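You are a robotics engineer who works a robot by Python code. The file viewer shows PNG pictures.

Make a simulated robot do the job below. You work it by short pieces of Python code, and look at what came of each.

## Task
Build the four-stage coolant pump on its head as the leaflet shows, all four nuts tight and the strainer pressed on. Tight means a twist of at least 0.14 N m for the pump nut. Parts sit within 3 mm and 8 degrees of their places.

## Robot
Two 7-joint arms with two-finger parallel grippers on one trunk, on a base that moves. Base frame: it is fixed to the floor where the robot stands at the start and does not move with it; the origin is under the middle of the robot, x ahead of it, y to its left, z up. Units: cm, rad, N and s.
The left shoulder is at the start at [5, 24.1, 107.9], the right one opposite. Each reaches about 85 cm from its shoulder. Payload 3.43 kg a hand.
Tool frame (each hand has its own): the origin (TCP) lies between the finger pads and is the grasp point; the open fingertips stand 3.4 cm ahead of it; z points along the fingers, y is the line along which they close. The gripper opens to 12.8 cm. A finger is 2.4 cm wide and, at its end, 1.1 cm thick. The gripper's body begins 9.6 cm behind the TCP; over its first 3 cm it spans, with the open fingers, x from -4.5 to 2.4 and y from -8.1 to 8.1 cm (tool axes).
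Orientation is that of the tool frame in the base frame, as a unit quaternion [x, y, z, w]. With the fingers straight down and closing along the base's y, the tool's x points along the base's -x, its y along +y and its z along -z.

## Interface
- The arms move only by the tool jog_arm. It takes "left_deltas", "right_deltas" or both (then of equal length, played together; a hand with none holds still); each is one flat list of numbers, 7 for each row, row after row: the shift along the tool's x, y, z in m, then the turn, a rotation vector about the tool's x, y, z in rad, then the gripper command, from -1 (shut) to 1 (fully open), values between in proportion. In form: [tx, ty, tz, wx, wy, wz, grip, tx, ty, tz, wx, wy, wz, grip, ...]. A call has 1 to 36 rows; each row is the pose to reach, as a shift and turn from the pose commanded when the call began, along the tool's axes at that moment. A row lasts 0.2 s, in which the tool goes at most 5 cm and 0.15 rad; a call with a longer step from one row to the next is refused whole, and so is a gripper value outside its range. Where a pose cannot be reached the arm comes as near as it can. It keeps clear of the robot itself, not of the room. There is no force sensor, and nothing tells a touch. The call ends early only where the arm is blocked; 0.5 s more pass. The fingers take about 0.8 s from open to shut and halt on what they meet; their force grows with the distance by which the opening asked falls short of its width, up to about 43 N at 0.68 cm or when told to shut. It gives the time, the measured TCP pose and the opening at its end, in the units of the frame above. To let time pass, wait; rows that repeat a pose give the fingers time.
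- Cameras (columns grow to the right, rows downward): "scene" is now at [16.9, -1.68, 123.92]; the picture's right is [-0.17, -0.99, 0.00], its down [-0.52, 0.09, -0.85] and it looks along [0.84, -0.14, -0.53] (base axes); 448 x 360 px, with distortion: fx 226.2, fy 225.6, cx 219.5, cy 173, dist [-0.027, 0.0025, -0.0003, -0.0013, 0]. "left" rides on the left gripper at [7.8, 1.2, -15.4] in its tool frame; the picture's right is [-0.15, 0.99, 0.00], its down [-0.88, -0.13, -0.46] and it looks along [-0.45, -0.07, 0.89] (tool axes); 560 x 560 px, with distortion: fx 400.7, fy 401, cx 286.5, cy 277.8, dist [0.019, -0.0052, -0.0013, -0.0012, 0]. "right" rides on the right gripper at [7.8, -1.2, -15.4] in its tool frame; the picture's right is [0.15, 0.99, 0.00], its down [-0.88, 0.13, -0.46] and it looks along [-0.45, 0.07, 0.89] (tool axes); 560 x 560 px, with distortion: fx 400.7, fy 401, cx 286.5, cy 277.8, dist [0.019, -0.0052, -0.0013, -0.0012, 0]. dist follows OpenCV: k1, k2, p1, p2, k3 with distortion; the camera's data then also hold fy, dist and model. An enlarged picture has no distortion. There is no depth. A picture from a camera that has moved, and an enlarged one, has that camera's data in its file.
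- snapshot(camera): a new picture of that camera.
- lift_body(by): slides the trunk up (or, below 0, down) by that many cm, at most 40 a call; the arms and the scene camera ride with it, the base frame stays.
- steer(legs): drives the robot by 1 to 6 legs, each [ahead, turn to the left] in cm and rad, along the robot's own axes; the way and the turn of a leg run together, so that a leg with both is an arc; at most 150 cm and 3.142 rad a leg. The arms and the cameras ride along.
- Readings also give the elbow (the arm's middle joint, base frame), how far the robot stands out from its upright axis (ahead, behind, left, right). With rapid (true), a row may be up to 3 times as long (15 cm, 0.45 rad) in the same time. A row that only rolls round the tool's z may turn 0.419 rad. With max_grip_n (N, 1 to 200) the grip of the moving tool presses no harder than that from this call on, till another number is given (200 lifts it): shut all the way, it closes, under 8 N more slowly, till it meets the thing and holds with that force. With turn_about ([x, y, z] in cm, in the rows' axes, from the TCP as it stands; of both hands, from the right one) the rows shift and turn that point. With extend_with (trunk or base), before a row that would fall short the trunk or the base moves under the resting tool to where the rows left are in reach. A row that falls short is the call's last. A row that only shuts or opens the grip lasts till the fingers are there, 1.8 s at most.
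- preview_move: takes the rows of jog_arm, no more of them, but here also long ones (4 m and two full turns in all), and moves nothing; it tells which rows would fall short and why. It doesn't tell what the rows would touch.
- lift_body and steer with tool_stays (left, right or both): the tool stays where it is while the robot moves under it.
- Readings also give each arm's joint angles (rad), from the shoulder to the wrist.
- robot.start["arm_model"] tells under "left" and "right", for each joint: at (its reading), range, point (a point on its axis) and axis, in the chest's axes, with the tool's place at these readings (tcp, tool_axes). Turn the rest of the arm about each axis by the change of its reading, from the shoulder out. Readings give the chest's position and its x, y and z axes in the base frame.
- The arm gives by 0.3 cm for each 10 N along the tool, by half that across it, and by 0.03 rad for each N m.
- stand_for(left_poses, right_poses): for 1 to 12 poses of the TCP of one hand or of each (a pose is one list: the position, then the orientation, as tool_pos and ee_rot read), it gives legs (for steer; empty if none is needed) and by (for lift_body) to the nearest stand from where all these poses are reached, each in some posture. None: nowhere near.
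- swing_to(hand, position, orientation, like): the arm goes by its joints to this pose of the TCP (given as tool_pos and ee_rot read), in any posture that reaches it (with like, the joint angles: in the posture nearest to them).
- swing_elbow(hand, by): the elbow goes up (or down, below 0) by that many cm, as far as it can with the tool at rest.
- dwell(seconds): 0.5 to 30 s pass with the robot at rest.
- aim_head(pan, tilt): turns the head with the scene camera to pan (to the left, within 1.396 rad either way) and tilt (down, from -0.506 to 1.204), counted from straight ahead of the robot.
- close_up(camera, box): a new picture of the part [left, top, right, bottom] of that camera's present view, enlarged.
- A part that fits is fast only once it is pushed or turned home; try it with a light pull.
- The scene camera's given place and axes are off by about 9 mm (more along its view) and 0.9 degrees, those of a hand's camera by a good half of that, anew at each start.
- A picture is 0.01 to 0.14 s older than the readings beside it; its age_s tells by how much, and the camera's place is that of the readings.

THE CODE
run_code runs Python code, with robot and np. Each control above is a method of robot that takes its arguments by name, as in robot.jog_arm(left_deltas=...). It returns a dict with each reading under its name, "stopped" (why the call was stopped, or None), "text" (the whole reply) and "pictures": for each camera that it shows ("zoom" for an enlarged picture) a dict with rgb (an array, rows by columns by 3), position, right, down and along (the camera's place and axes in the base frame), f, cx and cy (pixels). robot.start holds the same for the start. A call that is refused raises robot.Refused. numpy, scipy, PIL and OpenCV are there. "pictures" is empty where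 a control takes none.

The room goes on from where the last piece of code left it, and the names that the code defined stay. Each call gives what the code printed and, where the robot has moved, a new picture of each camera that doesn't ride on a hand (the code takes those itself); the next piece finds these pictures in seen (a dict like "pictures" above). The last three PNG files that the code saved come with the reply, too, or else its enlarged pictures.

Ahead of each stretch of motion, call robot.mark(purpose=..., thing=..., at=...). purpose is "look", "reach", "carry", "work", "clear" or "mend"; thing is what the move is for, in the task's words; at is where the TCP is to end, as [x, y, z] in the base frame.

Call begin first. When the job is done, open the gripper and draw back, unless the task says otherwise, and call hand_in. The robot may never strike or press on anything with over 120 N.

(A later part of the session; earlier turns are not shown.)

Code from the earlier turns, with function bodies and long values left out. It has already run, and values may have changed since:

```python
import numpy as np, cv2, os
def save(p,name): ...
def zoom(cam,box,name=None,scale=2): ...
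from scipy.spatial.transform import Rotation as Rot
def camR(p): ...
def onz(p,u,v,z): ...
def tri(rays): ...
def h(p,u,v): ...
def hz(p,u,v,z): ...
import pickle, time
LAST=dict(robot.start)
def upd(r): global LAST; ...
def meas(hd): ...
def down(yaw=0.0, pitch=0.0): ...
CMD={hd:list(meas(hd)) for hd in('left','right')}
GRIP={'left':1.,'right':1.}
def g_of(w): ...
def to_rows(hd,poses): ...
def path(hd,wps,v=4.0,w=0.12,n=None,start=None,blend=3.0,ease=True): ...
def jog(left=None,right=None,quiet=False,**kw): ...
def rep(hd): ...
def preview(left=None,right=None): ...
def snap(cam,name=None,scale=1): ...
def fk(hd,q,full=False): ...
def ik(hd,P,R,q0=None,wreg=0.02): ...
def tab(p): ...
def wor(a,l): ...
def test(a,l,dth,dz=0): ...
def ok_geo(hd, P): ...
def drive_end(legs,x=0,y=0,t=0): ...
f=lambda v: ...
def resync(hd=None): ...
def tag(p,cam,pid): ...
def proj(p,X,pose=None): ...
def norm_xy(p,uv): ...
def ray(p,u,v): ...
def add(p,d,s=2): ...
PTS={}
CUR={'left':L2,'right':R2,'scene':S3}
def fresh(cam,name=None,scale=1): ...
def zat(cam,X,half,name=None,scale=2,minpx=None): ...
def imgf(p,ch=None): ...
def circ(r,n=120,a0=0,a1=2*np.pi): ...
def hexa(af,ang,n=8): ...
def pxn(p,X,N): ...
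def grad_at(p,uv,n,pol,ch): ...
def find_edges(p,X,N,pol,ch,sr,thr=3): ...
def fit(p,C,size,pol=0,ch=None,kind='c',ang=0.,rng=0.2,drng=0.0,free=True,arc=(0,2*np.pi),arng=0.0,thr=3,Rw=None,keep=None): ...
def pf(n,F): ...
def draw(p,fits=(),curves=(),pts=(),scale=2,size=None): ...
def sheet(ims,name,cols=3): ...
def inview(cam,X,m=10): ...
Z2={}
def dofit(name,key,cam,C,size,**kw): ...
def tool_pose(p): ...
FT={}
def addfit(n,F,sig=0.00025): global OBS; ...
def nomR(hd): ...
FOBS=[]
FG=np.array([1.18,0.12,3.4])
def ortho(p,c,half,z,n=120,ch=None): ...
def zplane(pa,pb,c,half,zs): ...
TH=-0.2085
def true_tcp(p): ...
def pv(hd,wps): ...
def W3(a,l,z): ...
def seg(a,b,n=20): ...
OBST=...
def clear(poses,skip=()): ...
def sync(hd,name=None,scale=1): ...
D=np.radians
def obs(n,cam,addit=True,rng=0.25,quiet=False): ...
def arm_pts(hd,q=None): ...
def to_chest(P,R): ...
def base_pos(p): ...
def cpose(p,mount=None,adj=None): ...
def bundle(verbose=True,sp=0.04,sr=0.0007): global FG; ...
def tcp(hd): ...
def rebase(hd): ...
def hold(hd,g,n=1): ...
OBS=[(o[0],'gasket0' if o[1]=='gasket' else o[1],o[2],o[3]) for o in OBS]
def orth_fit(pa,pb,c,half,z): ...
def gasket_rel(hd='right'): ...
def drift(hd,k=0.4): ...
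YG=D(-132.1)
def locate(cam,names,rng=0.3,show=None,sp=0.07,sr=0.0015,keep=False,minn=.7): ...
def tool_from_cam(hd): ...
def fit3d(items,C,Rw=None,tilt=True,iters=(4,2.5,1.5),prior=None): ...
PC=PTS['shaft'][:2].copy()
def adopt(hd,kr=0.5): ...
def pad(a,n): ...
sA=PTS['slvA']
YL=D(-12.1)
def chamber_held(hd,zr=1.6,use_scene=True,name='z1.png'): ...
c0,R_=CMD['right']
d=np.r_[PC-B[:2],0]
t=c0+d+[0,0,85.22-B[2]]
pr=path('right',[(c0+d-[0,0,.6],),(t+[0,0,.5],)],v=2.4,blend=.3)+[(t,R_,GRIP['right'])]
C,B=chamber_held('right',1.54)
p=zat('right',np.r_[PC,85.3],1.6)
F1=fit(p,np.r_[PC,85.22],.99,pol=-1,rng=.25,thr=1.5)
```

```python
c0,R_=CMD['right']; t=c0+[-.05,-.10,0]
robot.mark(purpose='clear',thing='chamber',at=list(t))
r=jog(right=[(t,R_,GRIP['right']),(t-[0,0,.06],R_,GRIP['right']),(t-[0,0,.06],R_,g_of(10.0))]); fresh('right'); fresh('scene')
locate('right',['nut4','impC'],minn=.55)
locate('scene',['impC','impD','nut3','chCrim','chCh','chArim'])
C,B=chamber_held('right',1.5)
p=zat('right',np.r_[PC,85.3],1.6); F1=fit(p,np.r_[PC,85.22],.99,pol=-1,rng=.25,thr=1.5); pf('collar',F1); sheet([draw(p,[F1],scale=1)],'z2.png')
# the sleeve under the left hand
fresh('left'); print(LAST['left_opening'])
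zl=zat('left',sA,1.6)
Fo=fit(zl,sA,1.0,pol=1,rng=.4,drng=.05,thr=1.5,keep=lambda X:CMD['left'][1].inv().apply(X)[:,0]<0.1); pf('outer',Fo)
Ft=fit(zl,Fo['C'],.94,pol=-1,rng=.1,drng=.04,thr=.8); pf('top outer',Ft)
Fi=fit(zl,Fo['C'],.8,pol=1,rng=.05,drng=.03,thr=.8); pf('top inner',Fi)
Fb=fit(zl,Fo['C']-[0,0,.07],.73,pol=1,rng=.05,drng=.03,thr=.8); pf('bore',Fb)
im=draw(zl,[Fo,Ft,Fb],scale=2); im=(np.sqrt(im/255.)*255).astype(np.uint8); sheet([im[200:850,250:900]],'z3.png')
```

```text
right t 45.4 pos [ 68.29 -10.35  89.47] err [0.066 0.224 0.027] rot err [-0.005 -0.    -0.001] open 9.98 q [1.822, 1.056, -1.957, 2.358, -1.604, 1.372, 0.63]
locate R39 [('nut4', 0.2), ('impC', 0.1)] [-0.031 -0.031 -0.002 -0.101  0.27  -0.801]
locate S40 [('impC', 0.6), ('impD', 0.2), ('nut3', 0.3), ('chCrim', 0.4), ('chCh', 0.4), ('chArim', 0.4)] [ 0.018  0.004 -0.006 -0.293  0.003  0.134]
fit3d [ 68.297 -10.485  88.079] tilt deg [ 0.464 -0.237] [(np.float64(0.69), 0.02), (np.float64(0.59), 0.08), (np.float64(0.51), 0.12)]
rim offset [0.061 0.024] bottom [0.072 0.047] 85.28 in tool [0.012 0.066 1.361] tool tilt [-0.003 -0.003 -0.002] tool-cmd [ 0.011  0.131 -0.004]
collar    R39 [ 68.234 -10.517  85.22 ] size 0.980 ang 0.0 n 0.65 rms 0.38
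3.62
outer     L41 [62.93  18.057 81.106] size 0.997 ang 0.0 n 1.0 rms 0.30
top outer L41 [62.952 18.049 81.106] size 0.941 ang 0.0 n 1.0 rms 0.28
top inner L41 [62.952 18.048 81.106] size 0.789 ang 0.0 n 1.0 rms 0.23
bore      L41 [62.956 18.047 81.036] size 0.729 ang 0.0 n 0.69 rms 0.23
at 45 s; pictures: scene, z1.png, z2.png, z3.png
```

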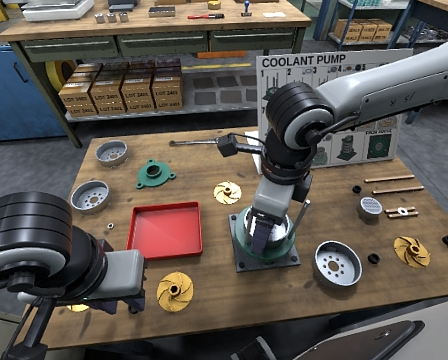

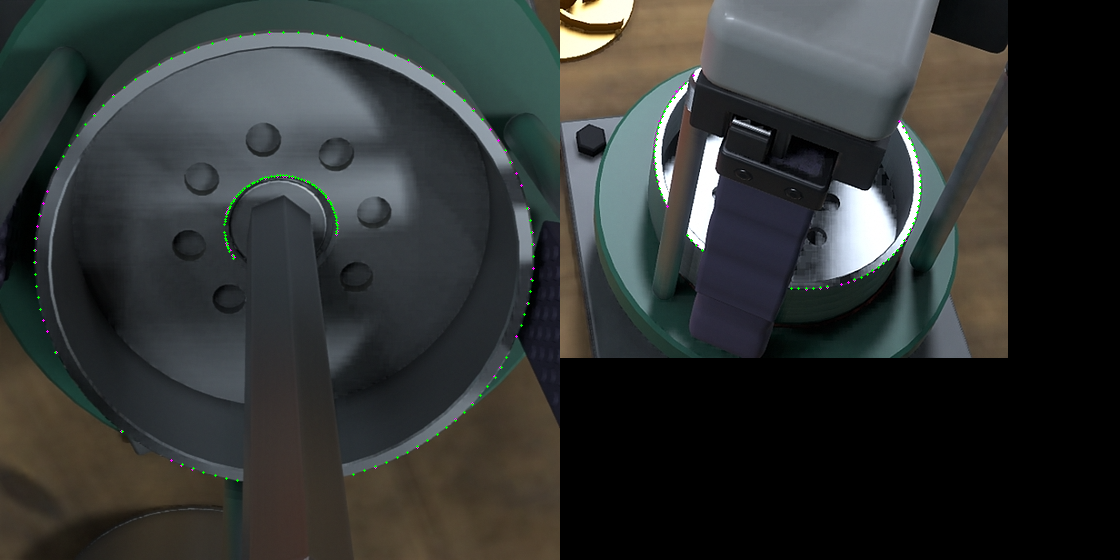

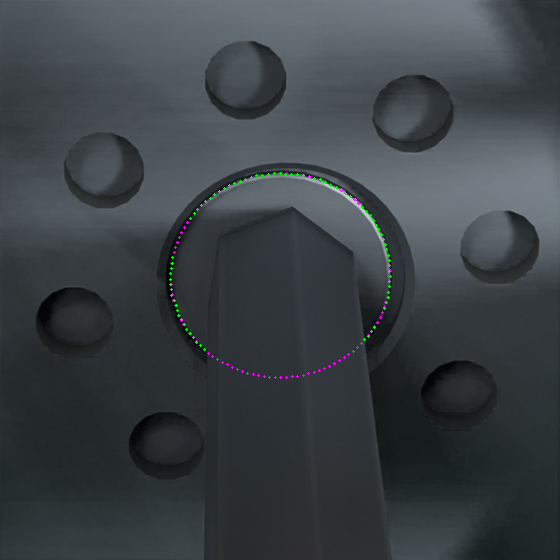

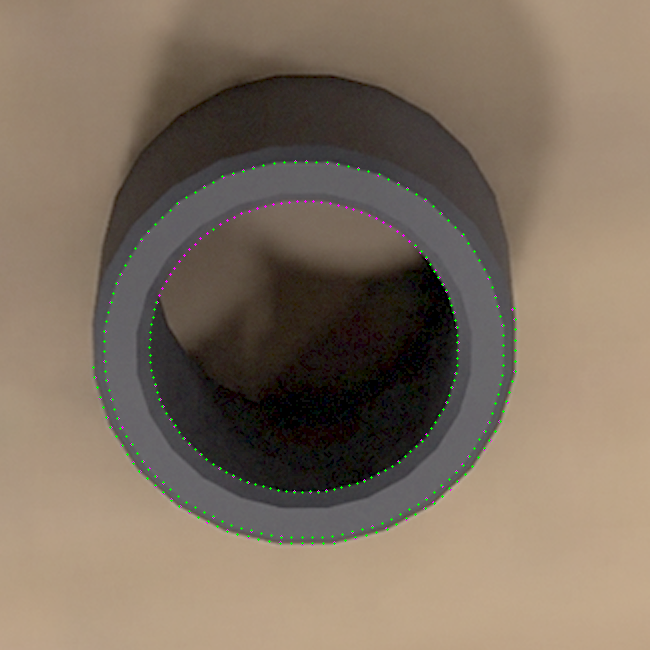

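```python
Fs=locate('left',['impA','impB','nut3','nut2','nut1'],keep=True)
P,R=tool_from_cam('left'); ims=[]
for s in(-1,1):
    FT['left',s]=zat('left',P+R.apply([0,s*1.8,3.0]),1.0); ims.append(draw(FT['left',s],pts=[P+R.apply([x,s*(1.81+FG[1]),FG[2]]) for x in(-FG[0],FG[0])],scale=1))
zl=zat('left',sA,1.6)
Ft=fit(zl,sA,.94,pol=-1,rng=.3,thr=.8); pf('top outer',Ft)
for hgt in(1.0,1.1,1.2):
    Fb=fit(zl,Ft['C']-[0,0,hgt-.06],1.0,pol=1,rng=.15,thr=1.5,free=False,keep=lambda X:R.inv().apply(X)[:,0]>0.35); pf('bottom %.1f'%hgt,Fb)
ims.append(draw(CUR['left'],scale=1)); sheet(ims,'z1.png')
```

```text
locate L41 [('impA', 0.2), ('impB', 0.3)] [ 0.077 -0.026  0.013 -0.796 -0.506  0.958]
top outer L41 [63.051 18.011 81.106] size 0.943 ang 0.0 n 1.0 rms 0.29
bottom 1.0 L41 [62.99  18.037 80.166] size 1.000 ang 0.0 n 1.0 rms 0.37
bottom 1.1 L41 [63.018 18.025 80.066] size 1.000 ang 0.0 n 1.0 rms 0.30
bottom 1.2 L41 [63.047 18.014 79.966] size 1.000 ang 0.0 n 1.0 rms 0.27
at 45 s; pictures: z1.png
```

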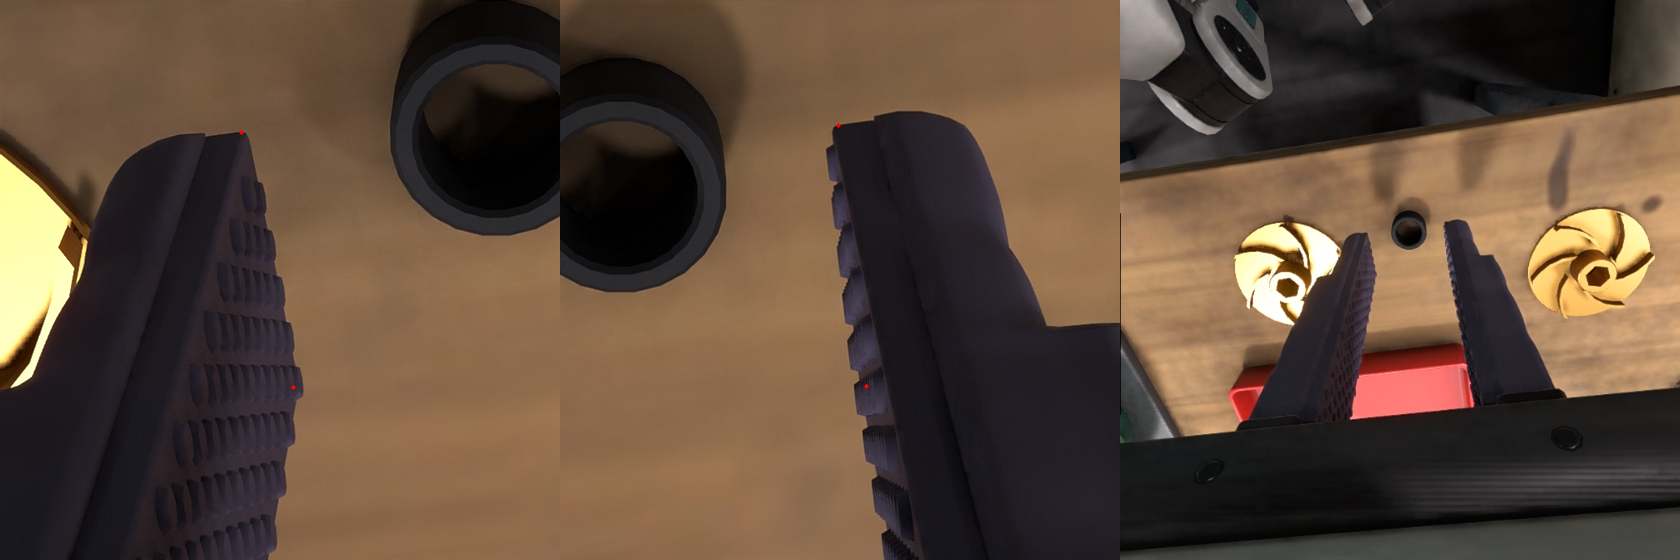

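```python
FOBS.append(('left',1,-1,3.62,norm_xy(FT['left',-1],(244,132))[0])); FOBS.append(('left',1,1,3.62,norm_xy(FT['left',1],(277,124))[0]))
OBS=[o for o in OBS if not o[1].startswith('slv')]
bundle(1,sp=0.055,sr=0.001); PC=PTS['shaft'][:2].copy()
print({k:PTS[k][2].round(2) for k in('nut1','impA','chCrim','chCh','rodB','shaft','spig')})
ZT=float(np.mean([PTS['impA'][2]-1.6,PTS['chCrim'][2]-2.8,PTS['chCh'][2]-.3,PTS['nut1'][2]-.65])); print('ZT',ZT)
def sleeve_fit(cam,C,rng=.4,name=None):
    z=zat(cam,C,1.5); F=fit(z,C,.94,pol=-1,rng=rng,thr=.8,free=False); G_=fit(z,F['C'],.79,pol=1,rng=rng if F['n']<.7 else .05,thr=.8,free=False)
    S=fit(z,np.array(C)-[0,0,.6],1.0,pol=1,rng=rng,thr=1.5,free=False)
    pf('slv o',F); pf('slv i',G_)
    if name: sheet([(np.sqrt(draw(z,[F,G_],scale=1)/255.)*255).astype(np.uint8)],name)
    return F,G_
F,G_=sleeve_fit('left',np.r_[sA[:2],ZT+1.2]); sA=(F['C']+G_['C'])/2
def rimfit_scene(C):
    z=zat('scene',C,1.5); o,_=cpose(z); v=(C-o)[:2]; v/=np.linalg.norm(v)
    F=fit(z,C-[0,0,.06],1.0,pol=1,rng=.5,thr=1.5,free=False,keep=lambda X:X[:,:2]@v>0.05); return F
SL={}
for k,c in dict(slvB=[56.2,-31.05],slvC=[72.5,-40.25],slvD=[53.3,-50.3]).items():
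    X=np.r_[c,ZT+1.2]
    if inview('scene',X,3): F=rimfit_scene(X); pf(k,F); SL[k]=F['C']+[0,0,.06]
adopt('left'); drift('right',.4)
sC=SL['slvC']; c0,_=CMD['right']
pr=path('right',[(np.r_[c0[:2],103.6],None,g_of(10.0)),(np.r_[(c0[:2]+sC[:2])/2,104],down(D(-90)),g_of(7)),(np.r_[sC[:2],97],down(D(-45)),g_of(3.6)),(np.r_[sC[:2],88],None,None)],v=3.6,w=.14,blend=2.2)
gl=np.r_[sA[:2],ZT+.48+3.39]
pl=path('left',[(np.r_[sA[:2],86],down(YL)),(gl,)],v=1.5)
print(len(pr),clear(pr)); preview(right=pr)
robot.mark(purpose='reach',thing='sleeve',at=[float(x) for x in gl])
pl=[(CMD['left'][0].copy(),CMD['left'][1],GRIP['left'])]*(len(pr)-len(pl)-3)+pl+[(gl,down(YL),g_of(1.8))]*3
r=jog(left=pl,right=pr,max_grip_n=200)
for c in CUR: fresh(c)
print(drift('right'))
locate('left',['impA','impB'],keep=True); P,R=tool_from_cam('left'); F,G_=sleeve_fit('left',sA,name='z1.png'); SREL=R.inv().apply((F['C']+G_['C'])/2-P); print('in tool',SREL,P-CMD['left'][0])
```

```text
cost 48.6 fine 0.30 finger 0.83 [1.173 0.112 3.386] maxadj [0.06  0.054 0.028 1.238 0.445 1.246] shaft [ 68.229 -10.511  97.671]
left [ 0.026 -0.123  0.292  1.082 -8.847 -4.887] sd [0.029 0.035 0.065 1.36  1.28  0.968]
right [-0.348 -0.014 -0.395  0.499 -2.053 -4.066] sd [0.017 0.024 0.063 0.649 0.71  0.828]
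scene [-1.042 -0.983  1.445 -2.519 -4.68   4.61 ] sd [0.049 0.057 0.066 0.754 0.797 0.856]
{'nut1': np.float64(80.64), 'impA': np.float64(81.64), 'chCrim': np.float64(82.81), 'chCh': np.float64(80.31), 'rodB': np.float64(98.31), 'shaft': np.float64(97.67), 'spig': np.float64(85.17)}
ZT 80.0145161516535
slv o     L41 [62.982 18.03  81.215] size 0.940 ang 0.0 n 0.99 rms 0.54
slv i     L41 [62.984 18.028 81.215] size 0.790 ang 0.0 n 0.92 rms 0.60
slvB      S40 [ 56.215 -31.167  81.155] size 1.000 ang 0.0 n 1.0 rms 0.09
slvC      S40 [ 72.613 -40.402  81.155] size 1.000 ang 0.0 n 0.76 rms 0.24
19 {'board': (4.59, 'body', 18), 'rods': (1.46, 'fing-', 0)}
every row is in reach
left t 49.7 pos [63.05 18.17 84.03] err [0.067 0.141 0.145] rot err [ 0.002 -0.     0.001] open 1.92 q [1.957, 0.241, -2.227, 2.121, -1.503, 0.915, -1.806]
right t 49.7 pos [ 72.69 -40.39  88.  ] err [0.077 0.012 0.   ] rot err [ 0.003  0.003 -0.   ] open 3.58 q [1.895, 1.777, -1.967, 1.885, -1.653, 1.52, -2.047]
(array([ 0.08 ,  0.044, -0.059]), array([ 0.003,  0.004, -0.001]))
locate L42 [('impA', 0.2), ('impB', 0.2)] [-0.039 -0.045 -0.034 -0.891  0.648  0.495]
slv o     L42 [62.986 18.141 81.215] size 0.940 ang 0.0 n 0.88 rms 0.56
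slv i     L42 [62.983 18.138 81.215] size 0.790 ang 0.0 n 0.74 rms 0.54
in tool [0.089 0.001 2.784] [0.094 0.085 0.114]
at 50 s; pictures: scene, z1.png
```

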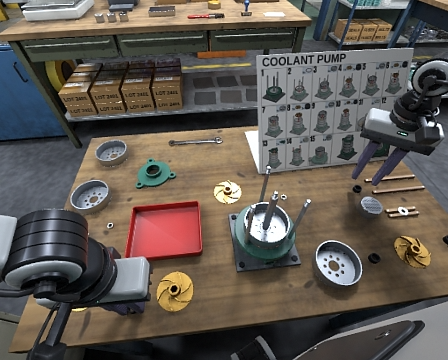

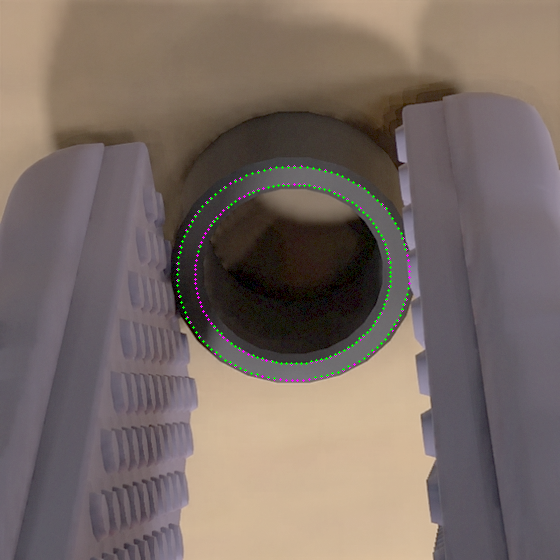

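```python
OBST['rods']=np.concatenate([seg(np.r_[PTS[k][:2],85],PTS[k],25) for k in('rodB','rodFL','rodFR','shaft')]); ZS=PTS['shaft'][2]
adopt('left'); c0,_=CMD['left']; Rp=down(YL)
hv=np.r_[PC,ZS+.45]-Rp.apply(SREL+[0,0,1.2])
robot.mark(purpose='carry',thing='sleeve',at=[float(PC[0]),float(PC[1]),89.2])
pl=path('left',[(c0+[0,0,7],),(np.r_[66.5,2,104.3],),(np.r_[hv[:2],104.3],Rp),(hv,)],v=3.6,blend=3)
print(len(pl),clear(pl)); preview(left=pl)
r=jog(left=pl); fresh('left','z1.png',2); fresh('scene'); print(drift('left'))
locate('left',['rodFL','rodFR','rodB','nut4','chCrim','impB','impC'],keep=True,minn=.55,show='z2.png')
locate('scene',['rodFL','rodFR','shaft','impB','impC','impD','chCrim','chCh'],keep=True)
```

```text
14 {'board': (21.54, 'fing-', 13), 'rods': (1.37, 'fing+', 13)}
left hand would fall short: row 11, 12, 13, 14 (row 11: the arm would meet the robot's body; short by 1.2 cm and 0.0 rad; no clear posture reaches the last pose from here; it does with the tool turned by [-0.506, 0.105, 0.0] rad about the base axes; with extend_with the robot looks for a place from which the rows are in reach)
left t 52.9 pos [ 67.47  -4.12 104.32] err [-0.845  6.41   2.215] rot err [ 0.002 -0.002  0.001] open 1.92 q [1.984, -0.284, -1.557, 1.33, -1.161, 1.567, -1.918]
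(array([-0.868,  6.39 ,  2.146]), array([ 0.002, -0.   ,  0.   ]))
locate L45 [('rodFL', 0.3), ('rodFR', 0.1), ('nut4', 0.6), ('chCrim', 0.0), ('impB', 0.2), ('impC', 0.1)] [-0.017  0.003 -0.024 -2.281 -1.018  0.246]
locate S46 [('rodFL', 0.5), ('rodFR', 0.3), ('shaft', 0.3), ('impC', 0.3), ('impD', 0.1), ('chCrim', 0.5), ('chCh', 0.4)] [ 0.005  0.    -0.007 -0.323  0.127  0.29 ]
at 53 s; pictures: scene, z1.png, z2.png
```

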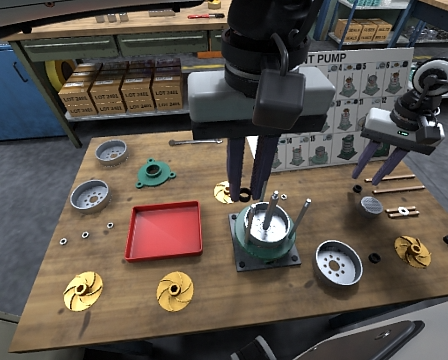

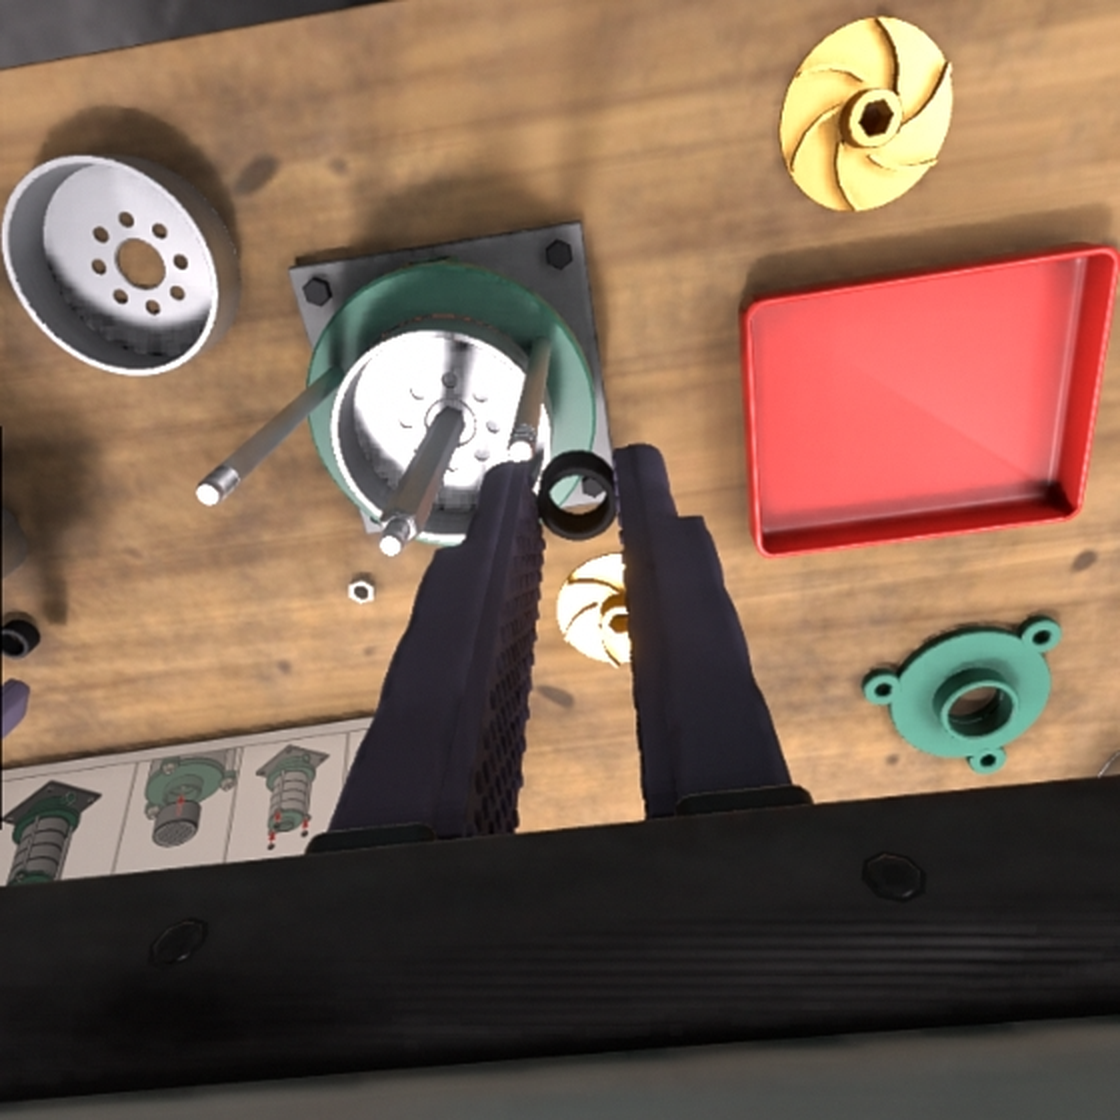

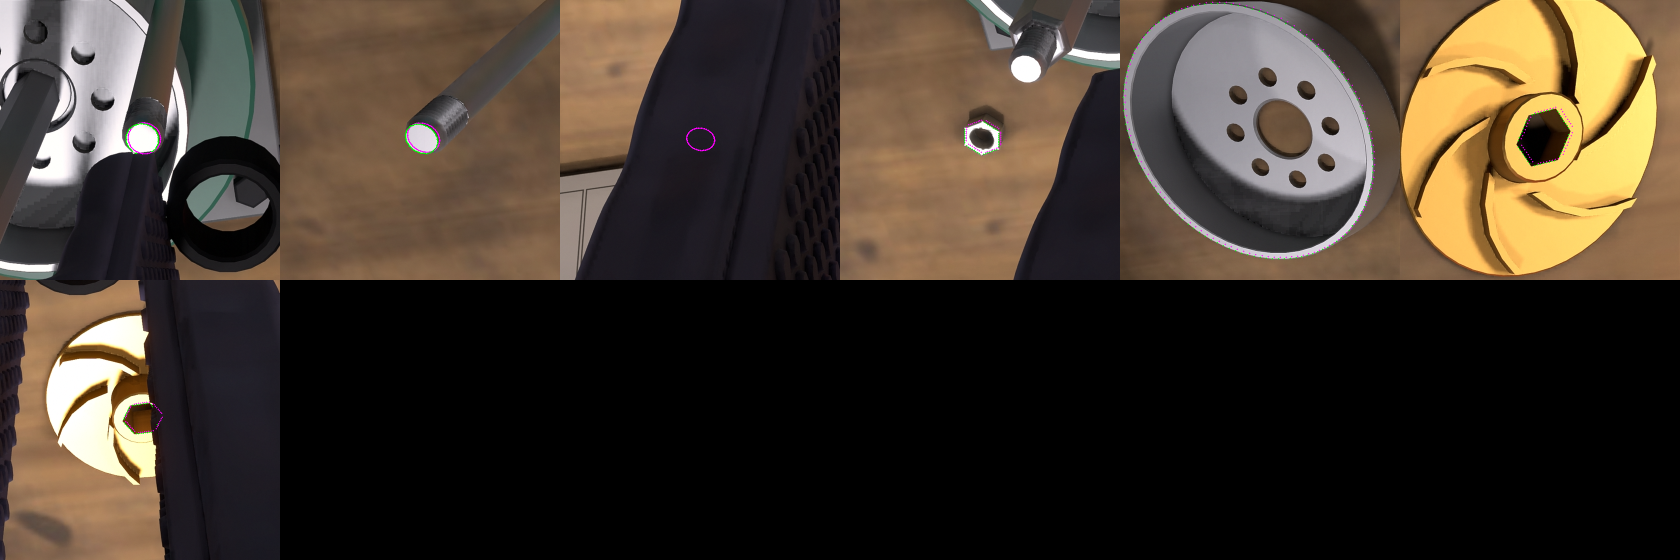

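```python
print(r['text'][-400:]); print(r['stopped'])
P,R=tool_from_cam('left'); CMD['left']=[P,down(YL)]
print(robot.preview_move(left_deltas=[0,0,0,0,0,0,GRIP['left']])['text'])
PTS['slvB']=SL['slvB']; PTS['slvC']=SL['slvC']; PTS['slvD']=np.array([53.3,-50.3,81.2]); PTS['cover']=(PTS['ear0']+PTS['ear1']+PTS['ear2'])/3; PTS['strainer']=np.array([66.7,-38.7,82.4])
def robot_pose():
    A=np.array(LAST['chest axes']); return np.array(LAST['chest position'][:2]),np.arctan2(A[0,1],A[0,0])
def equiv(P,R,dth,dz=0,dxy=(0,0)):
    c,th=robot_pose(); Rz=Rot.from_euler('z',th-(TH+dth)); c3=np.r_[c,0]
    return c3+Rz.apply(np.array(P,float)-c3-np.r_[dxy,0])-[0,0,dz],Rz*R
def reach_ok(hd,P,R):
    s=robot.stand_for(**{hd+'_poses':[[float(x) for x in P]+[float(x) for x in R.as_quat()]]})
    return 'ok' if s['legs']==[] and abs(s['by'])<.01 else ('by%+.0f'%s['by'] if s['legs']==[] else 'NO')
t0=time.time()
for dth in(0.1,0,-.1,-.2,-.3):
    out=[]
    for hd,ns in(('left',['impA','impB','chAh','chBh','cover','impC','nut1','hi','lo']),('right',['chCh','slvB','slvC','slvD','impD','washer','nut4','hi','lo'])):
        for n in ns:
            P=np.r_[PC,104.5 if n=='hi' else 89] if n in('hi','lo') else np.r_[PTS[n][:2],83.8]
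            out.append(hd[0]+':'+n+' '+reach_ok(hd,*equiv(P,down(D(-12 if hd=='left' else -45)),dth)))
    print(dth,[o for o in out if not o.endswith('ok')],round(time.time()-t0))
```

```text
7, -1.651, 1.52, -2.047]
right_elbow: [43.67, -47.5, 113.12]
left joints allow a turn about the tool's z of: [1.047, 0.0]
trunk travel left (down, up): [-33.0, 7.1]
robot x, y, heading: [32.8, 6.38, 0.184]
stands out: [38.4, 28.0, 30.4, 60.0]
chest position: [32.76, 6.29, 115.45]
chest axes: [[0.9836, 0.1804, -0.0001], [-0.1804, 0.9836, -0.0003], [0.0, 0.0003, 1.0]]
head pan, tilt: [-0.497, 0.852]
None
every row is in reach
0.1 ['l:chAh NO', 'l:chBh NO', 'l:cover NO', 'l:impC NO', 'r:hi NO', 'r:lo NO'] 6
0 ['l:chAh by-10', 'l:chBh NO', 'l:cover NO', 'l:impC NO', 'r:chCh NO', 'r:hi NO', 'r:lo NO'] 11
-0.1 ['l:chBh NO', 'l:cover NO', 'l:impC NO', 'r:chCh NO', 'r:hi NO', 'r:lo NO'] 16
-0.2 ['l:chBh NO', 'l:cover NO', 'l:impC by-10', 'r:chCh NO', 'r:slvC by-10', 'r:nut4 by-10', 'r:hi NO', 'r:lo NO'] 23
-0.3 ['l:impA NO', 'l:impB NO', 'l:chBh NO', 'r:chCh NO', 'r:slvC NO', 'r:nut4 NO', 'r:hi NO', 'r:lo NO'] 28
at 53 s; pictures: scene
```

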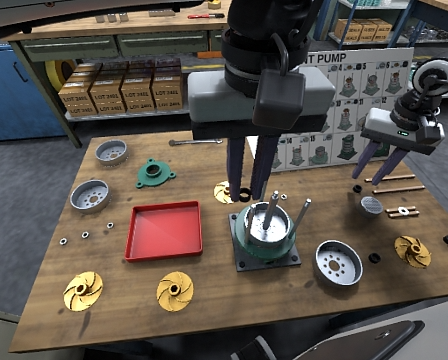

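```python
import re
def rob(x,y,z,yaw=0):
    c,th=robot_pose(); return np.r_[c+Rot.from_euler('z',th).apply([x,y,0])[:2],z],down(th+yaw)
def ptest(hd,P,R,Pvia=None):
    oth='left' if hd=='right' else 'right'; s=1 if hd=='left' else -1
    po,Ro=rob(35,-s*40,98,0 if oth=='left' else -.6); ph,Rh=rob(40,s*25,100,0 if hd=='left' else -.6)
    a={oth+'_deltas':to_rows(oth,[(po,Ro,1)]*3),hd+'_deltas':to_rows(hd,[(ph,Rh,1),(np.r_[P[:2],max(P[2],92)],R,1),(P,R,1)])}
    t=robot.preview_move(**a)['text']; return 'ok' if t.startswith('every') else t[t.find('(row')+5:][:170]
for dth in(0.05,-.1,-.25):
    print('dth',dth)
    for hd,ns in(('left',['impA','impB','chAh','chBh','cover','impC','nut1','hi','lo']),('right',['chCh','slvB','slvC','slvD','impD','washer','nut4','impC','hi','lo'])):
        for n in ns:
            P=np.r_[PC,104.5 if n=='hi' else 89] if n in('hi','lo') else np.r_[PTS[n][:2],83.8]
            s=ptest(hd,*equiv(P,down(D(-12 if hd=='left' else -45)),dth))
            if s!='ok': print('  ',hd,n,s)
sheet([np.zeros((8,8,3),np.uint8)],'z1.png')
```

```text
dth 0.05
   left chBh 2: joint 7 at its end (1 is at the shoulder); short by 5.1 cm and 0.0 rad; no clear posture reaches the last pose from here; it does with the base 10.0 cm ahead and 0.0 t
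dth -0.1
   left chBh 2: joint 7 at its end (1 is at the shoulder); short by 1.8 cm and 0.0 rad; no clear posture reaches the last pose from here; it does with the base 10.0 cm ahead and 0.0 t
dth -0.25
   left impA 2: joint 4 at its end (1 is at the shoulder); short by 3.1 cm and 0.035 rad; the last pose is in reach with the trunk moved by 5.0 cm; with extend_with the robot looks fo
   left impB 2: joint 4 at its end (1 is at the shoulder); short by 1.2 cm and 0.017 rad; another posture of the arm reaches the last pose; with extend_with the robot looks for a plac
at 53 s; pictures: scene, z1.png
```

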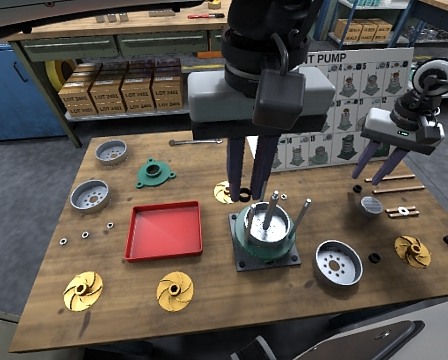

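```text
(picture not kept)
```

```python
best=-0.1
for dth in(-.15,-.18,-.21):
    res=[ptest('left',*equiv(np.r_[PTS[n][:2],z],down(D(-12)),dth)) for n,z in(('impA',84.4),('impB',84.4),('chBh',84.5))]
    print(dth,[s[:90] for s in res])
    if all(s=='ok' for s in res) and best==-0.1: best=dth
c,th=robot_pose(); turn=float(TH+best-th); print('turn',turn)
robot.mark(purpose='carry',thing='sleeve',at=[float(PC[0]),float(PC[1]),89.2])
r=upd(robot.steer(legs=[[0,turn]],tool_stays='both')); print(r['text'])
```

```text
-0.15 ['ok', 'ok', '2: joint 7 at its end (1 is at the shoulder); short by 0.7 cm and 0.0 rad; the last pose i']
-0.18 ['2: joint 4 at its end (1 is at the shoulder); short by 0.6 cm and 0.0 rad; another posture', 'ok', '3: joint 7 at its end (1 is at the shoulder); short by 1.3 cm and 0.0 rad; another posture']
-0.21 ['2: joint 4 at its end (1 is at the shoulder); short by 1.7 cm and 0.017 rad; another postu', 'ok', 'ok']
turn -0.48989190507591807
t: 57.8
left_tool_pos: [67.53, -4.04, 104.29]
left_ee_rot: [0.104, 0.995, 0.001, 0.002]
left_opening: 1.92
left_joint angles: [2.007, 0.269, -1.632, 1.806, -1.152, 1.532, -1.529]
left_elbow: [73.13, 25.52, 128.21]
right_tool_pos: [72.87, -40.25, 87.95]
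right_ee_rot: [0.381, 0.925, -0.001, -0.002]
right_opening: 3.58
right_joint angles: [1.747, 0.848, -1.967, 1.456, -1.421, 1.33, -2.101]
right_elbow: [44.36, -45.74, 118.89]
trunk travel left (down, up): [-32.6, 7.5]
robot x, y, heading: [32.57, 6.14, -0.302]
stands out: [57.4, 28.0, 35.5, 53.1]
chest position: [32.76, 6.26, 115.48]
chest axes: [[0.9537, -0.3007, 0.0], [0.3007, 0.9537, 0.0], [0.0, 0.0, 1.0]]
head pan, tilt: [-0.497, 0.852]
at 58 s; pictures: scene
```

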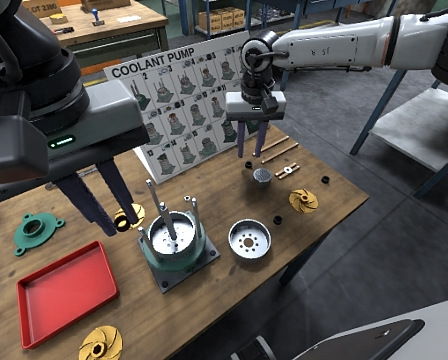

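```python
def go(left=None,right=None,**kw):
    L={'left':left,'right':right}; n=max(len(x) for x in L.values() if x); assert n<=36,n
    t=robot.preview_move(**{hd+'_deltas':to_rows(hd,pad(L[hd],n)) for hd in L if L[hd]})['text']
    if not t.startswith('every'): raise RuntimeError('preview: '+t)
    for hd in L:
        if L[hd]:
            c=clear(L[hd]); 
            if min(v[0] for v in c.values())<kw.get('minclear',0.2): raise RuntimeError('clearance %s %s'%(hd,c))
    kw.pop('minclear',None); return jog(left=left,right=right,**kw)
r=upd(robot.aim_head(pan=-0.12,tilt=0.88))
for c in CUR: fresh(c)
for hd in('left','right'): CMD[hd]=list(tcp(hd))
locate('left',['rodFL','rodFR','shaft','nut4','chCrim','impB'],keep=True,minn=.6); adopt('left')
pl=path('left',[(np.r_[hv[:2],103.8],Rp),(hv,)],v=3.0,blend=1.5)
r=go(left=pl); fresh('left','z1.png',2); fresh('scene'); print(drift('left'))
locate('left',['rodFL','rodFR','rodB','nut4','chCrim','impB','impC'],keep=True,minn=.6)
locate('scene',['rodFL','rodFR','rodB','shaft','impB','impC','impD','chCrim','chCh'],keep=True)
bundle(1,sp=0.055,sr=0.001); PC=PTS['shaft'][:2].copy(); ZS=PTS['shaft'][2]
P,R=tool_from_cam('left'); F,G_=sleeve_fit('left',P+R.apply(SREL)); C=(F['C']+G_['C'])/2; print('offset',C[:2]-PC,R.inv().apply(C-P))
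zs=zat('scene',np.r_[PC,ZS],1.5)
sheet([(np.sqrt(draw(F['p'],[F,G_],scale=1)/255.)*255).astype(np.uint8),draw(zs,curves=[circ(1.0)[0]+C-[0,0,1.14],circ(.94)[0]+C],scale=2)],'z2.png')
```

```text
locate L47 [('rodFL', 0.6), ('rodFR', 0.2), ('shaft', 0.2), ('nut4', 0.5), ('chCrim', 0.2), ('impB', 0.2)] [-0.052  0.086 -0.026 -3.443 -0.028 -0.246]
left t 60.5 pos [ 68.33 -10.47 102.04] err [ 0.015  0.06  -0.065] rot err [ 0.004 -0.002  0.003] open 1.92 q [1.944, 0.068, -1.658, 1.566, -1.201, 1.518, -1.574]
(array([-0.031,  0.044, -0.097]), array([ 0.003, -0.002,  0.002]))
locate L50 [('rodFL', 0.4), ('rodFR', 0.1), ('rodB', 0.2), ('chCrim', 0.4), ('impB', 0.4), ('impC', 0.6)] [-0.018 -0.048  0.067 -1.229 -0.379 -0.292]
locate S51 [('rodFL', 0.5), ('rodFR', 0.2), ('impC', 0.3), ('impD', 0.3), ('chCrim', 0.5), ('chCh', 0.4)] [ 0.008  0.021 -0.001 -0.487  0.239  0.255]
cost 58.1 fine 0.30 finger 0.87 [1.174 0.115 3.387] maxadj [0.067 0.07  0.079 1.712 0.783 1.289] shaft [ 68.236 -10.499  97.684]
left [  0.054  -0.142   0.283   0.179 -10.152  -5.335] sd [0.017 0.025 0.061 0.691 0.732 0.786]
right [-0.346 -0.011 -0.404  0.627 -2.105 -4.01 ] sd [0.017 0.024 0.061 0.654 0.708 0.795]
scene [-1.057 -1.002  1.442 -2.65  -4.67   4.596] sd [0.039 0.048 0.063 0.65  0.702 0.755]
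slv o     L50 [ 68.213 -10.518  99.308] size 0.940 ang 0.0 n 0.92 rms 0.46
slv i     L50 [ 68.212 -10.521  99.308] size 0.790 ang 0.0 n 0.82 rms 0.46
offset [-0.024 -0.02 ] [0.089 0.004 2.784]
at 60 s; pictures: scene, z1.png, z2.png
```

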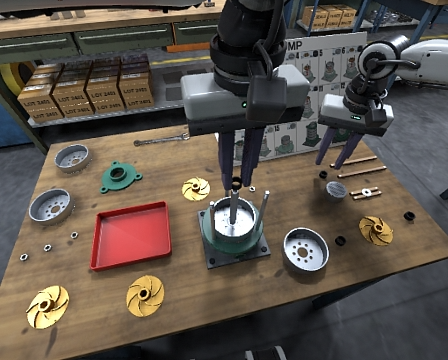

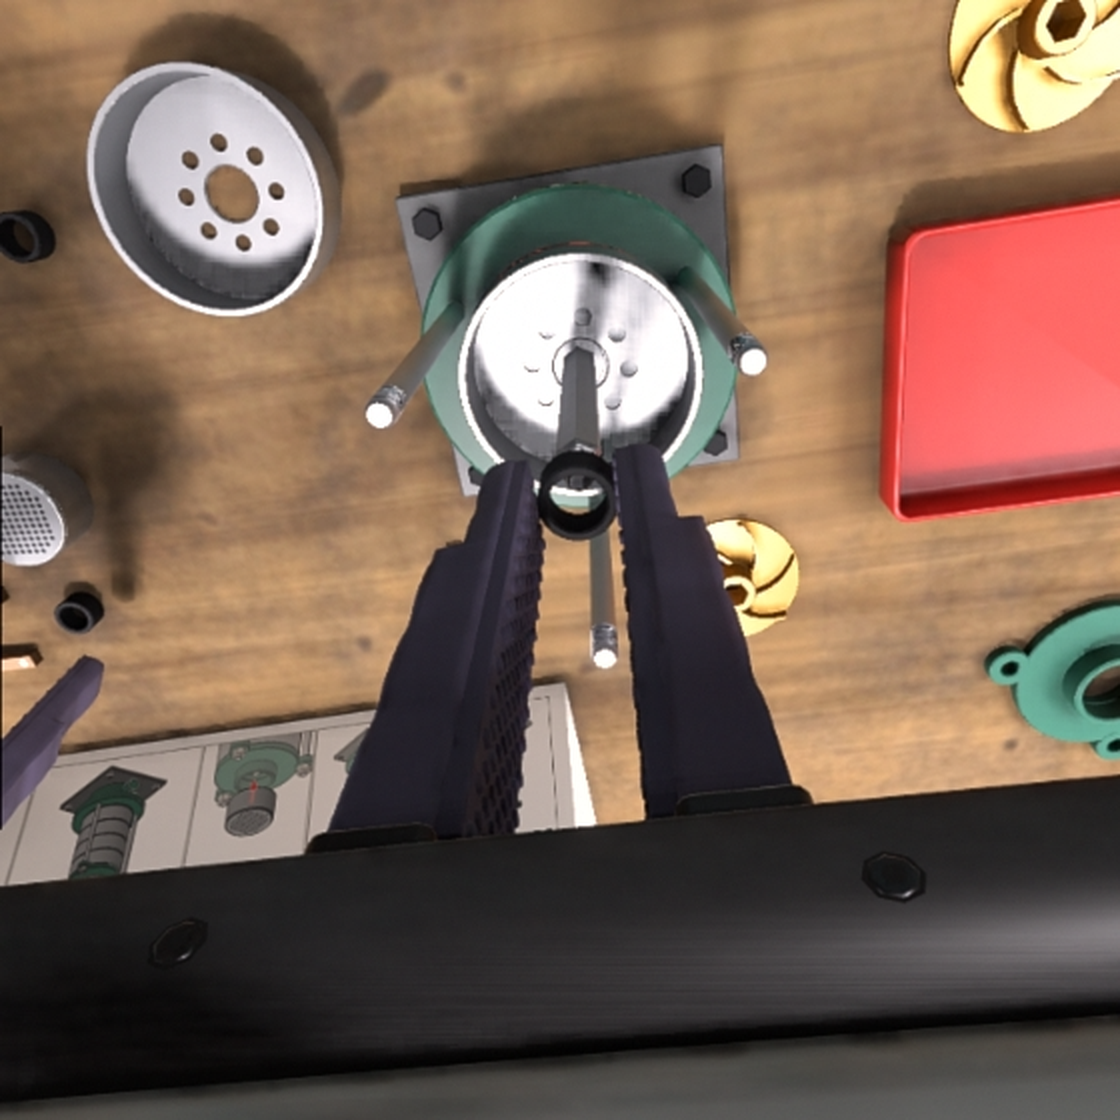

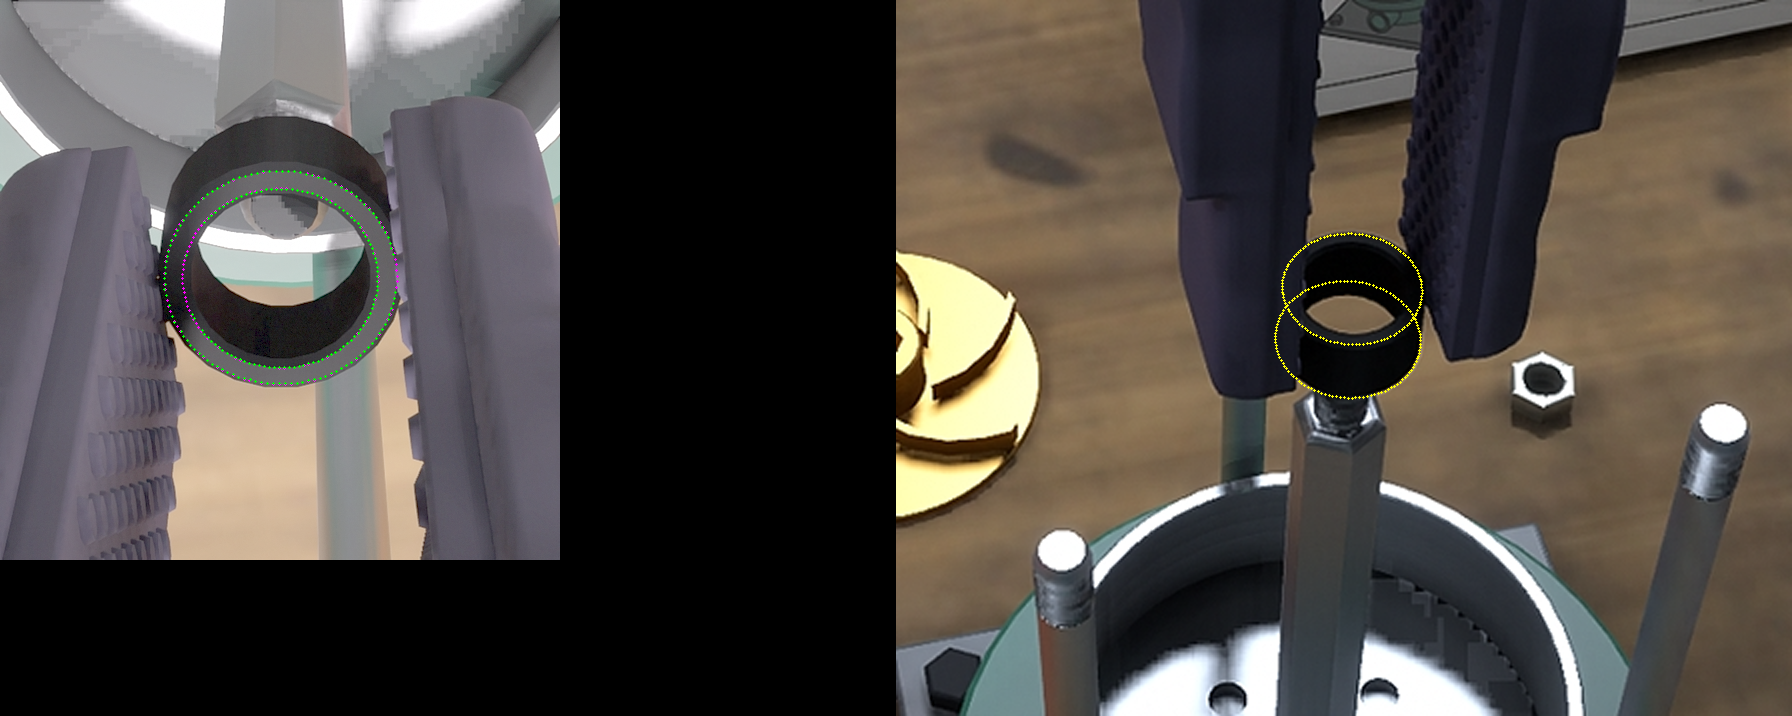

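```python
for key in [('shaft','right'),('shaft','scene')]:
    p=Z2[key]; o,_=cpose(p); v=(o[:2]-PC); v/=np.linalg.norm(v)
    for z in(96.15,96.3,96.45):
        F=fit(p,np.r_[PC,z],1.2,kind='h',pol=0,rng=.05,arng=.52,free=False,thr=2); pf('hex %.2f'%z,F)
adopt('left'); c0,R_=CMD['left']; d=np.r_[PC-C[:2],0]; zb=C[2]-1.2
t=c0+d+[0,0,95.3-zb]
pl=[(c0+d+[0,0,-.5],R_,GRIP['left'])]+path('left',[(t,)],v=.7,start=(c0+d+[0,0,-.5],R_,GRIP['left']),ease=False)
r=go(left=pl,minclear=0); fresh('left'); fresh('scene')
locate('left',['rodFL','rodFR','rodB','nut4','chCrim','impB','impC'],minn=.6)
P,R=tool_from_cam('left'); F,G_=sleeve_fit('left',P+R.apply(SREL)); C=(F['C']+G_['C'])/2; print('offset',C[:2]-PC,C[2],R.inv().apply(C-P),P-CMD['left'][0])
sheet([(np.sqrt(draw(F['p'],[F,G_],scale=1)/255.)*255).astype(np.uint8),draw(zat('scene',np.r_[PC,96],1.5),scale=1)],'z2.png')
```

```text
hex 96.15 R2 [ 68.253 -10.484  96.15 ] size 1.200 ang 17.8 n 0.71 rms 0.33
hex 96.30 R2 [ 68.236 -10.512  96.3  ] size 1.200 ang 18.0 n 0.73 rms 0.29
hex 96.45 R2 [ 68.219 -10.539  96.45 ] size 1.200 ang 18.2 n 0.75 rms 0.31
hex 96.15 S3 [ 68.184 -10.544  96.15 ] size 1.200 ang 22.0 n 0.42 rms 0.55
hex 96.30 S3 [ 68.312 -10.444  96.3  ] size 1.200 ang 49.0 n 0.35 rms 0.45
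hex 96.45 S3 [ 68.354 -10.547  96.45 ] size 1.200 ang 34.7 n 0.33 rms 0.47
left t 61.9 pos [ 68.5  -10.56  99.4 ] err [ 0.182 -0.032  0.116] rot err [-0.    -0.001  0.002] open 1.92 q [1.899, 0.07, -1.693, 1.592, -1.246, 1.471, -1.56]
locate L52 [('rodFL', 0.0), ('rodFR', 0.2), ('rodB', 0.2), ('chCrim', 0.1), ('impC', 0.5)] [-0.026  0.026 -0.043 -1.173  0.77  -0.676]
slv o     L52 [ 68.313 -10.508  96.534] size 0.940 ang 0.0 n 0.51 rms 0.49
slv i     L52 [ 68.315 -10.51   96.534] size 0.790 ang 0.0 n 0.55 rms 0.41
offset [ 0.078 -0.009] 96.53449586866604 [0.087 0.004 2.784] [ 0.077 -0.005  0.035]
at 62 s; pictures: scene, z2.png
```

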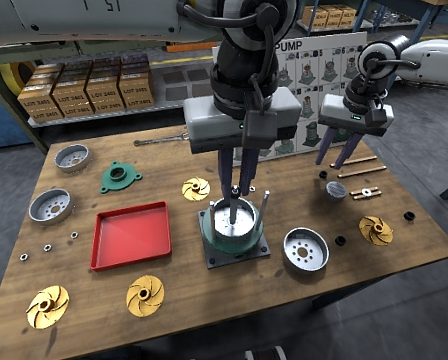

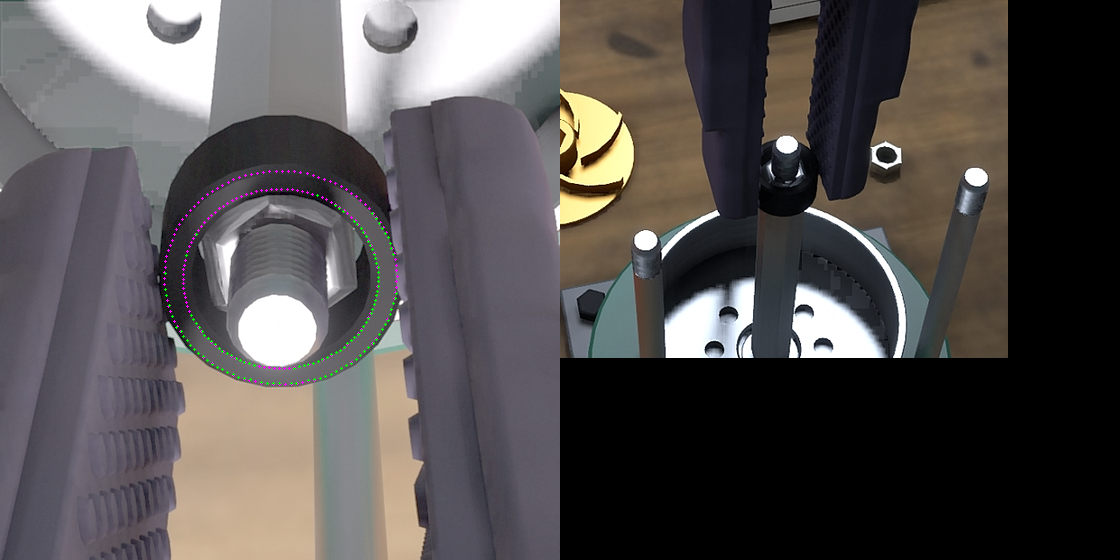

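```python
HEXS=D(18.0); ZHEX=96.28; Z0=PTS['spig'][2]
adopt('left'); c0,R_=CMD['left']; d=np.r_[(PC-C[:2])*.8,0]; t=c0+d+[0,0,Z0-(C[2]-1.2)]
pl=path('left',[(t+[0,0,.5],)],v=2.0)+[(t,R_,GRIP['left'])]
r=go(left=pl,minclear=0); fresh('left'); fresh('scene')
locate('left',['chCrim','chCh','impB','impC','nut4'],minn=.6)
P,R=tool_from_cam('left'); F,G_=sleeve_fit('left',P+R.apply(SREL),rng=.2); C=(F['C']+G_['C'])/2; print('offset',C[:2]-PC,C[2],R.inv().apply(C-P),P-CMD['left'][0],Z0)
zc=zat('left',np.r_[PC,87],5.1); Fr=fit(zc,np.r_[PC,Z0+2.8],4.475,pol=-1,rng=.3); pf('rim',Fr)
sheet([(np.sqrt(draw(F['p'],[F,G_],scale=1)/255.)*255).astype(np.uint8),draw(zc,[Fr],scale=1)],'z2.png')
```

```text
left t 63.9 pos [ 68.29 -10.63  89.15] err [-0.043 -0.105 -0.014] rot err [ 0.002 -0.003  0.002] open 1.96 q [1.754, 0.042, -1.843, 1.621, -1.4, 1.306, -1.513]
locate L54 [('chCh', 0.1), ('impC', 0.2)] [ 0.003  0.064  0.072  0.469 -0.424  0.492]
slv o     L54 [ 68.366 -10.666  86.405] size 0.940 ang 0.0 n 0.21 rms 0.50
slv i     L54 [ 68.256 -10.511  86.405] size 0.790 ang 0.0 n 0.58 rms 0.39
offset [ 0.075 -0.089] 86.40467111171377 [-0.036 -0.064  2.784] [-0.051  0.     0.025] 85.179358370556
rim       L54 [ 68.302 -10.502  87.979] size 4.473 ang 0.0 n 0.67 rms 0.22
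at 64 s; pictures: scene, z2.png
```

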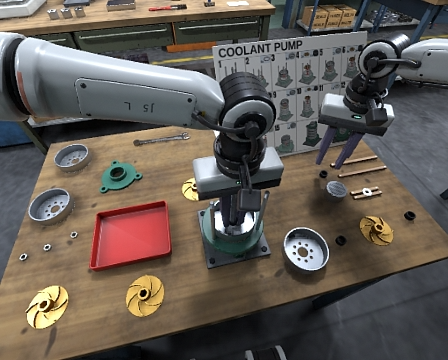

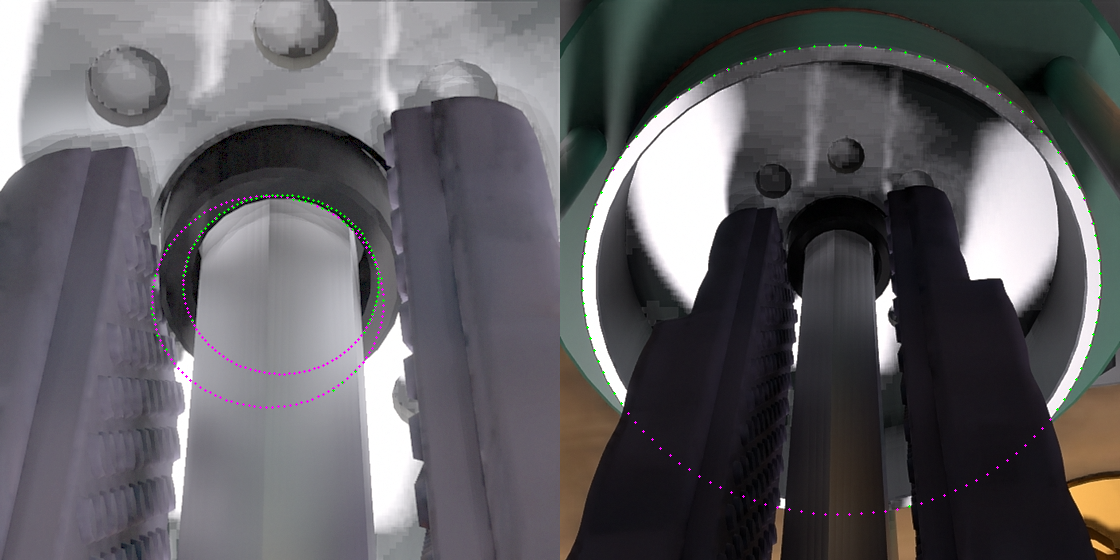

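```python
p=Z2['impB','left']; tips=[(171,152),(318,122),(437,247),(404,403),(262,431),(148,308)]
X=PTS['impB']
for z in(80.5,80.7,80.9,81.1):
    W=np.array([onz(p,u,v,z) for u,v in tips]); print(z,W.mean(0)[:2]-X[:2],np.linalg.norm(W[:,:2]-W.mean(0)[:2],axis=1))
zb=[o[0] for o in OBS if o[1]=='impB' and o[0]['pid']=='L41'][0]; za=[o[0] for o in OBS if o[1]=='impA' and o[0]['pid']=='L41'][0]
F=fit(za,PTS['impA'],1.05,pol=0,rng=.05,drng=.1,thr=1.5); pf('hub',F)
F2=fit(p,np.r_[X[:2],80.2],3.7,pol=-1,rng=.15,drng=.2); pf('disc',F2)
zs=zat('scene',PTS['impA'],4); print(cpose(zs)[0])
sheet([draw(za,[F],curves=[circ(1.3,24)[0]+np.r_[PTS['impA'][:2],80.9]],scale=1),draw(p,[F2],scale=1),draw(zs,scale=1)],'z1.png')
```

```text
80.5 [ 0.019 -0.075] [3.545 3.504 3.652 3.553 3.57  3.562]
80.7 [ 0.01  -0.005] [3.534 3.493 3.641 3.542 3.558 3.55 ]
80.9 [0.    0.064] [3.523 3.482 3.629 3.531 3.547 3.539]
81.1 [-0.009  0.134] [3.511 3.471 3.618 3.519 3.536 3.528]
hub       L41 [69.094 27.411 81.658] size 1.035 ang 0.0 n 0.96 rms 0.33
disc      L2 [63.553 10.197 80.2  ] size 3.562 ang 0.0 n 0.96 rms 0.20
[ 49.198   0.87  127.899]
at 64 s; pictures: z1.png
```

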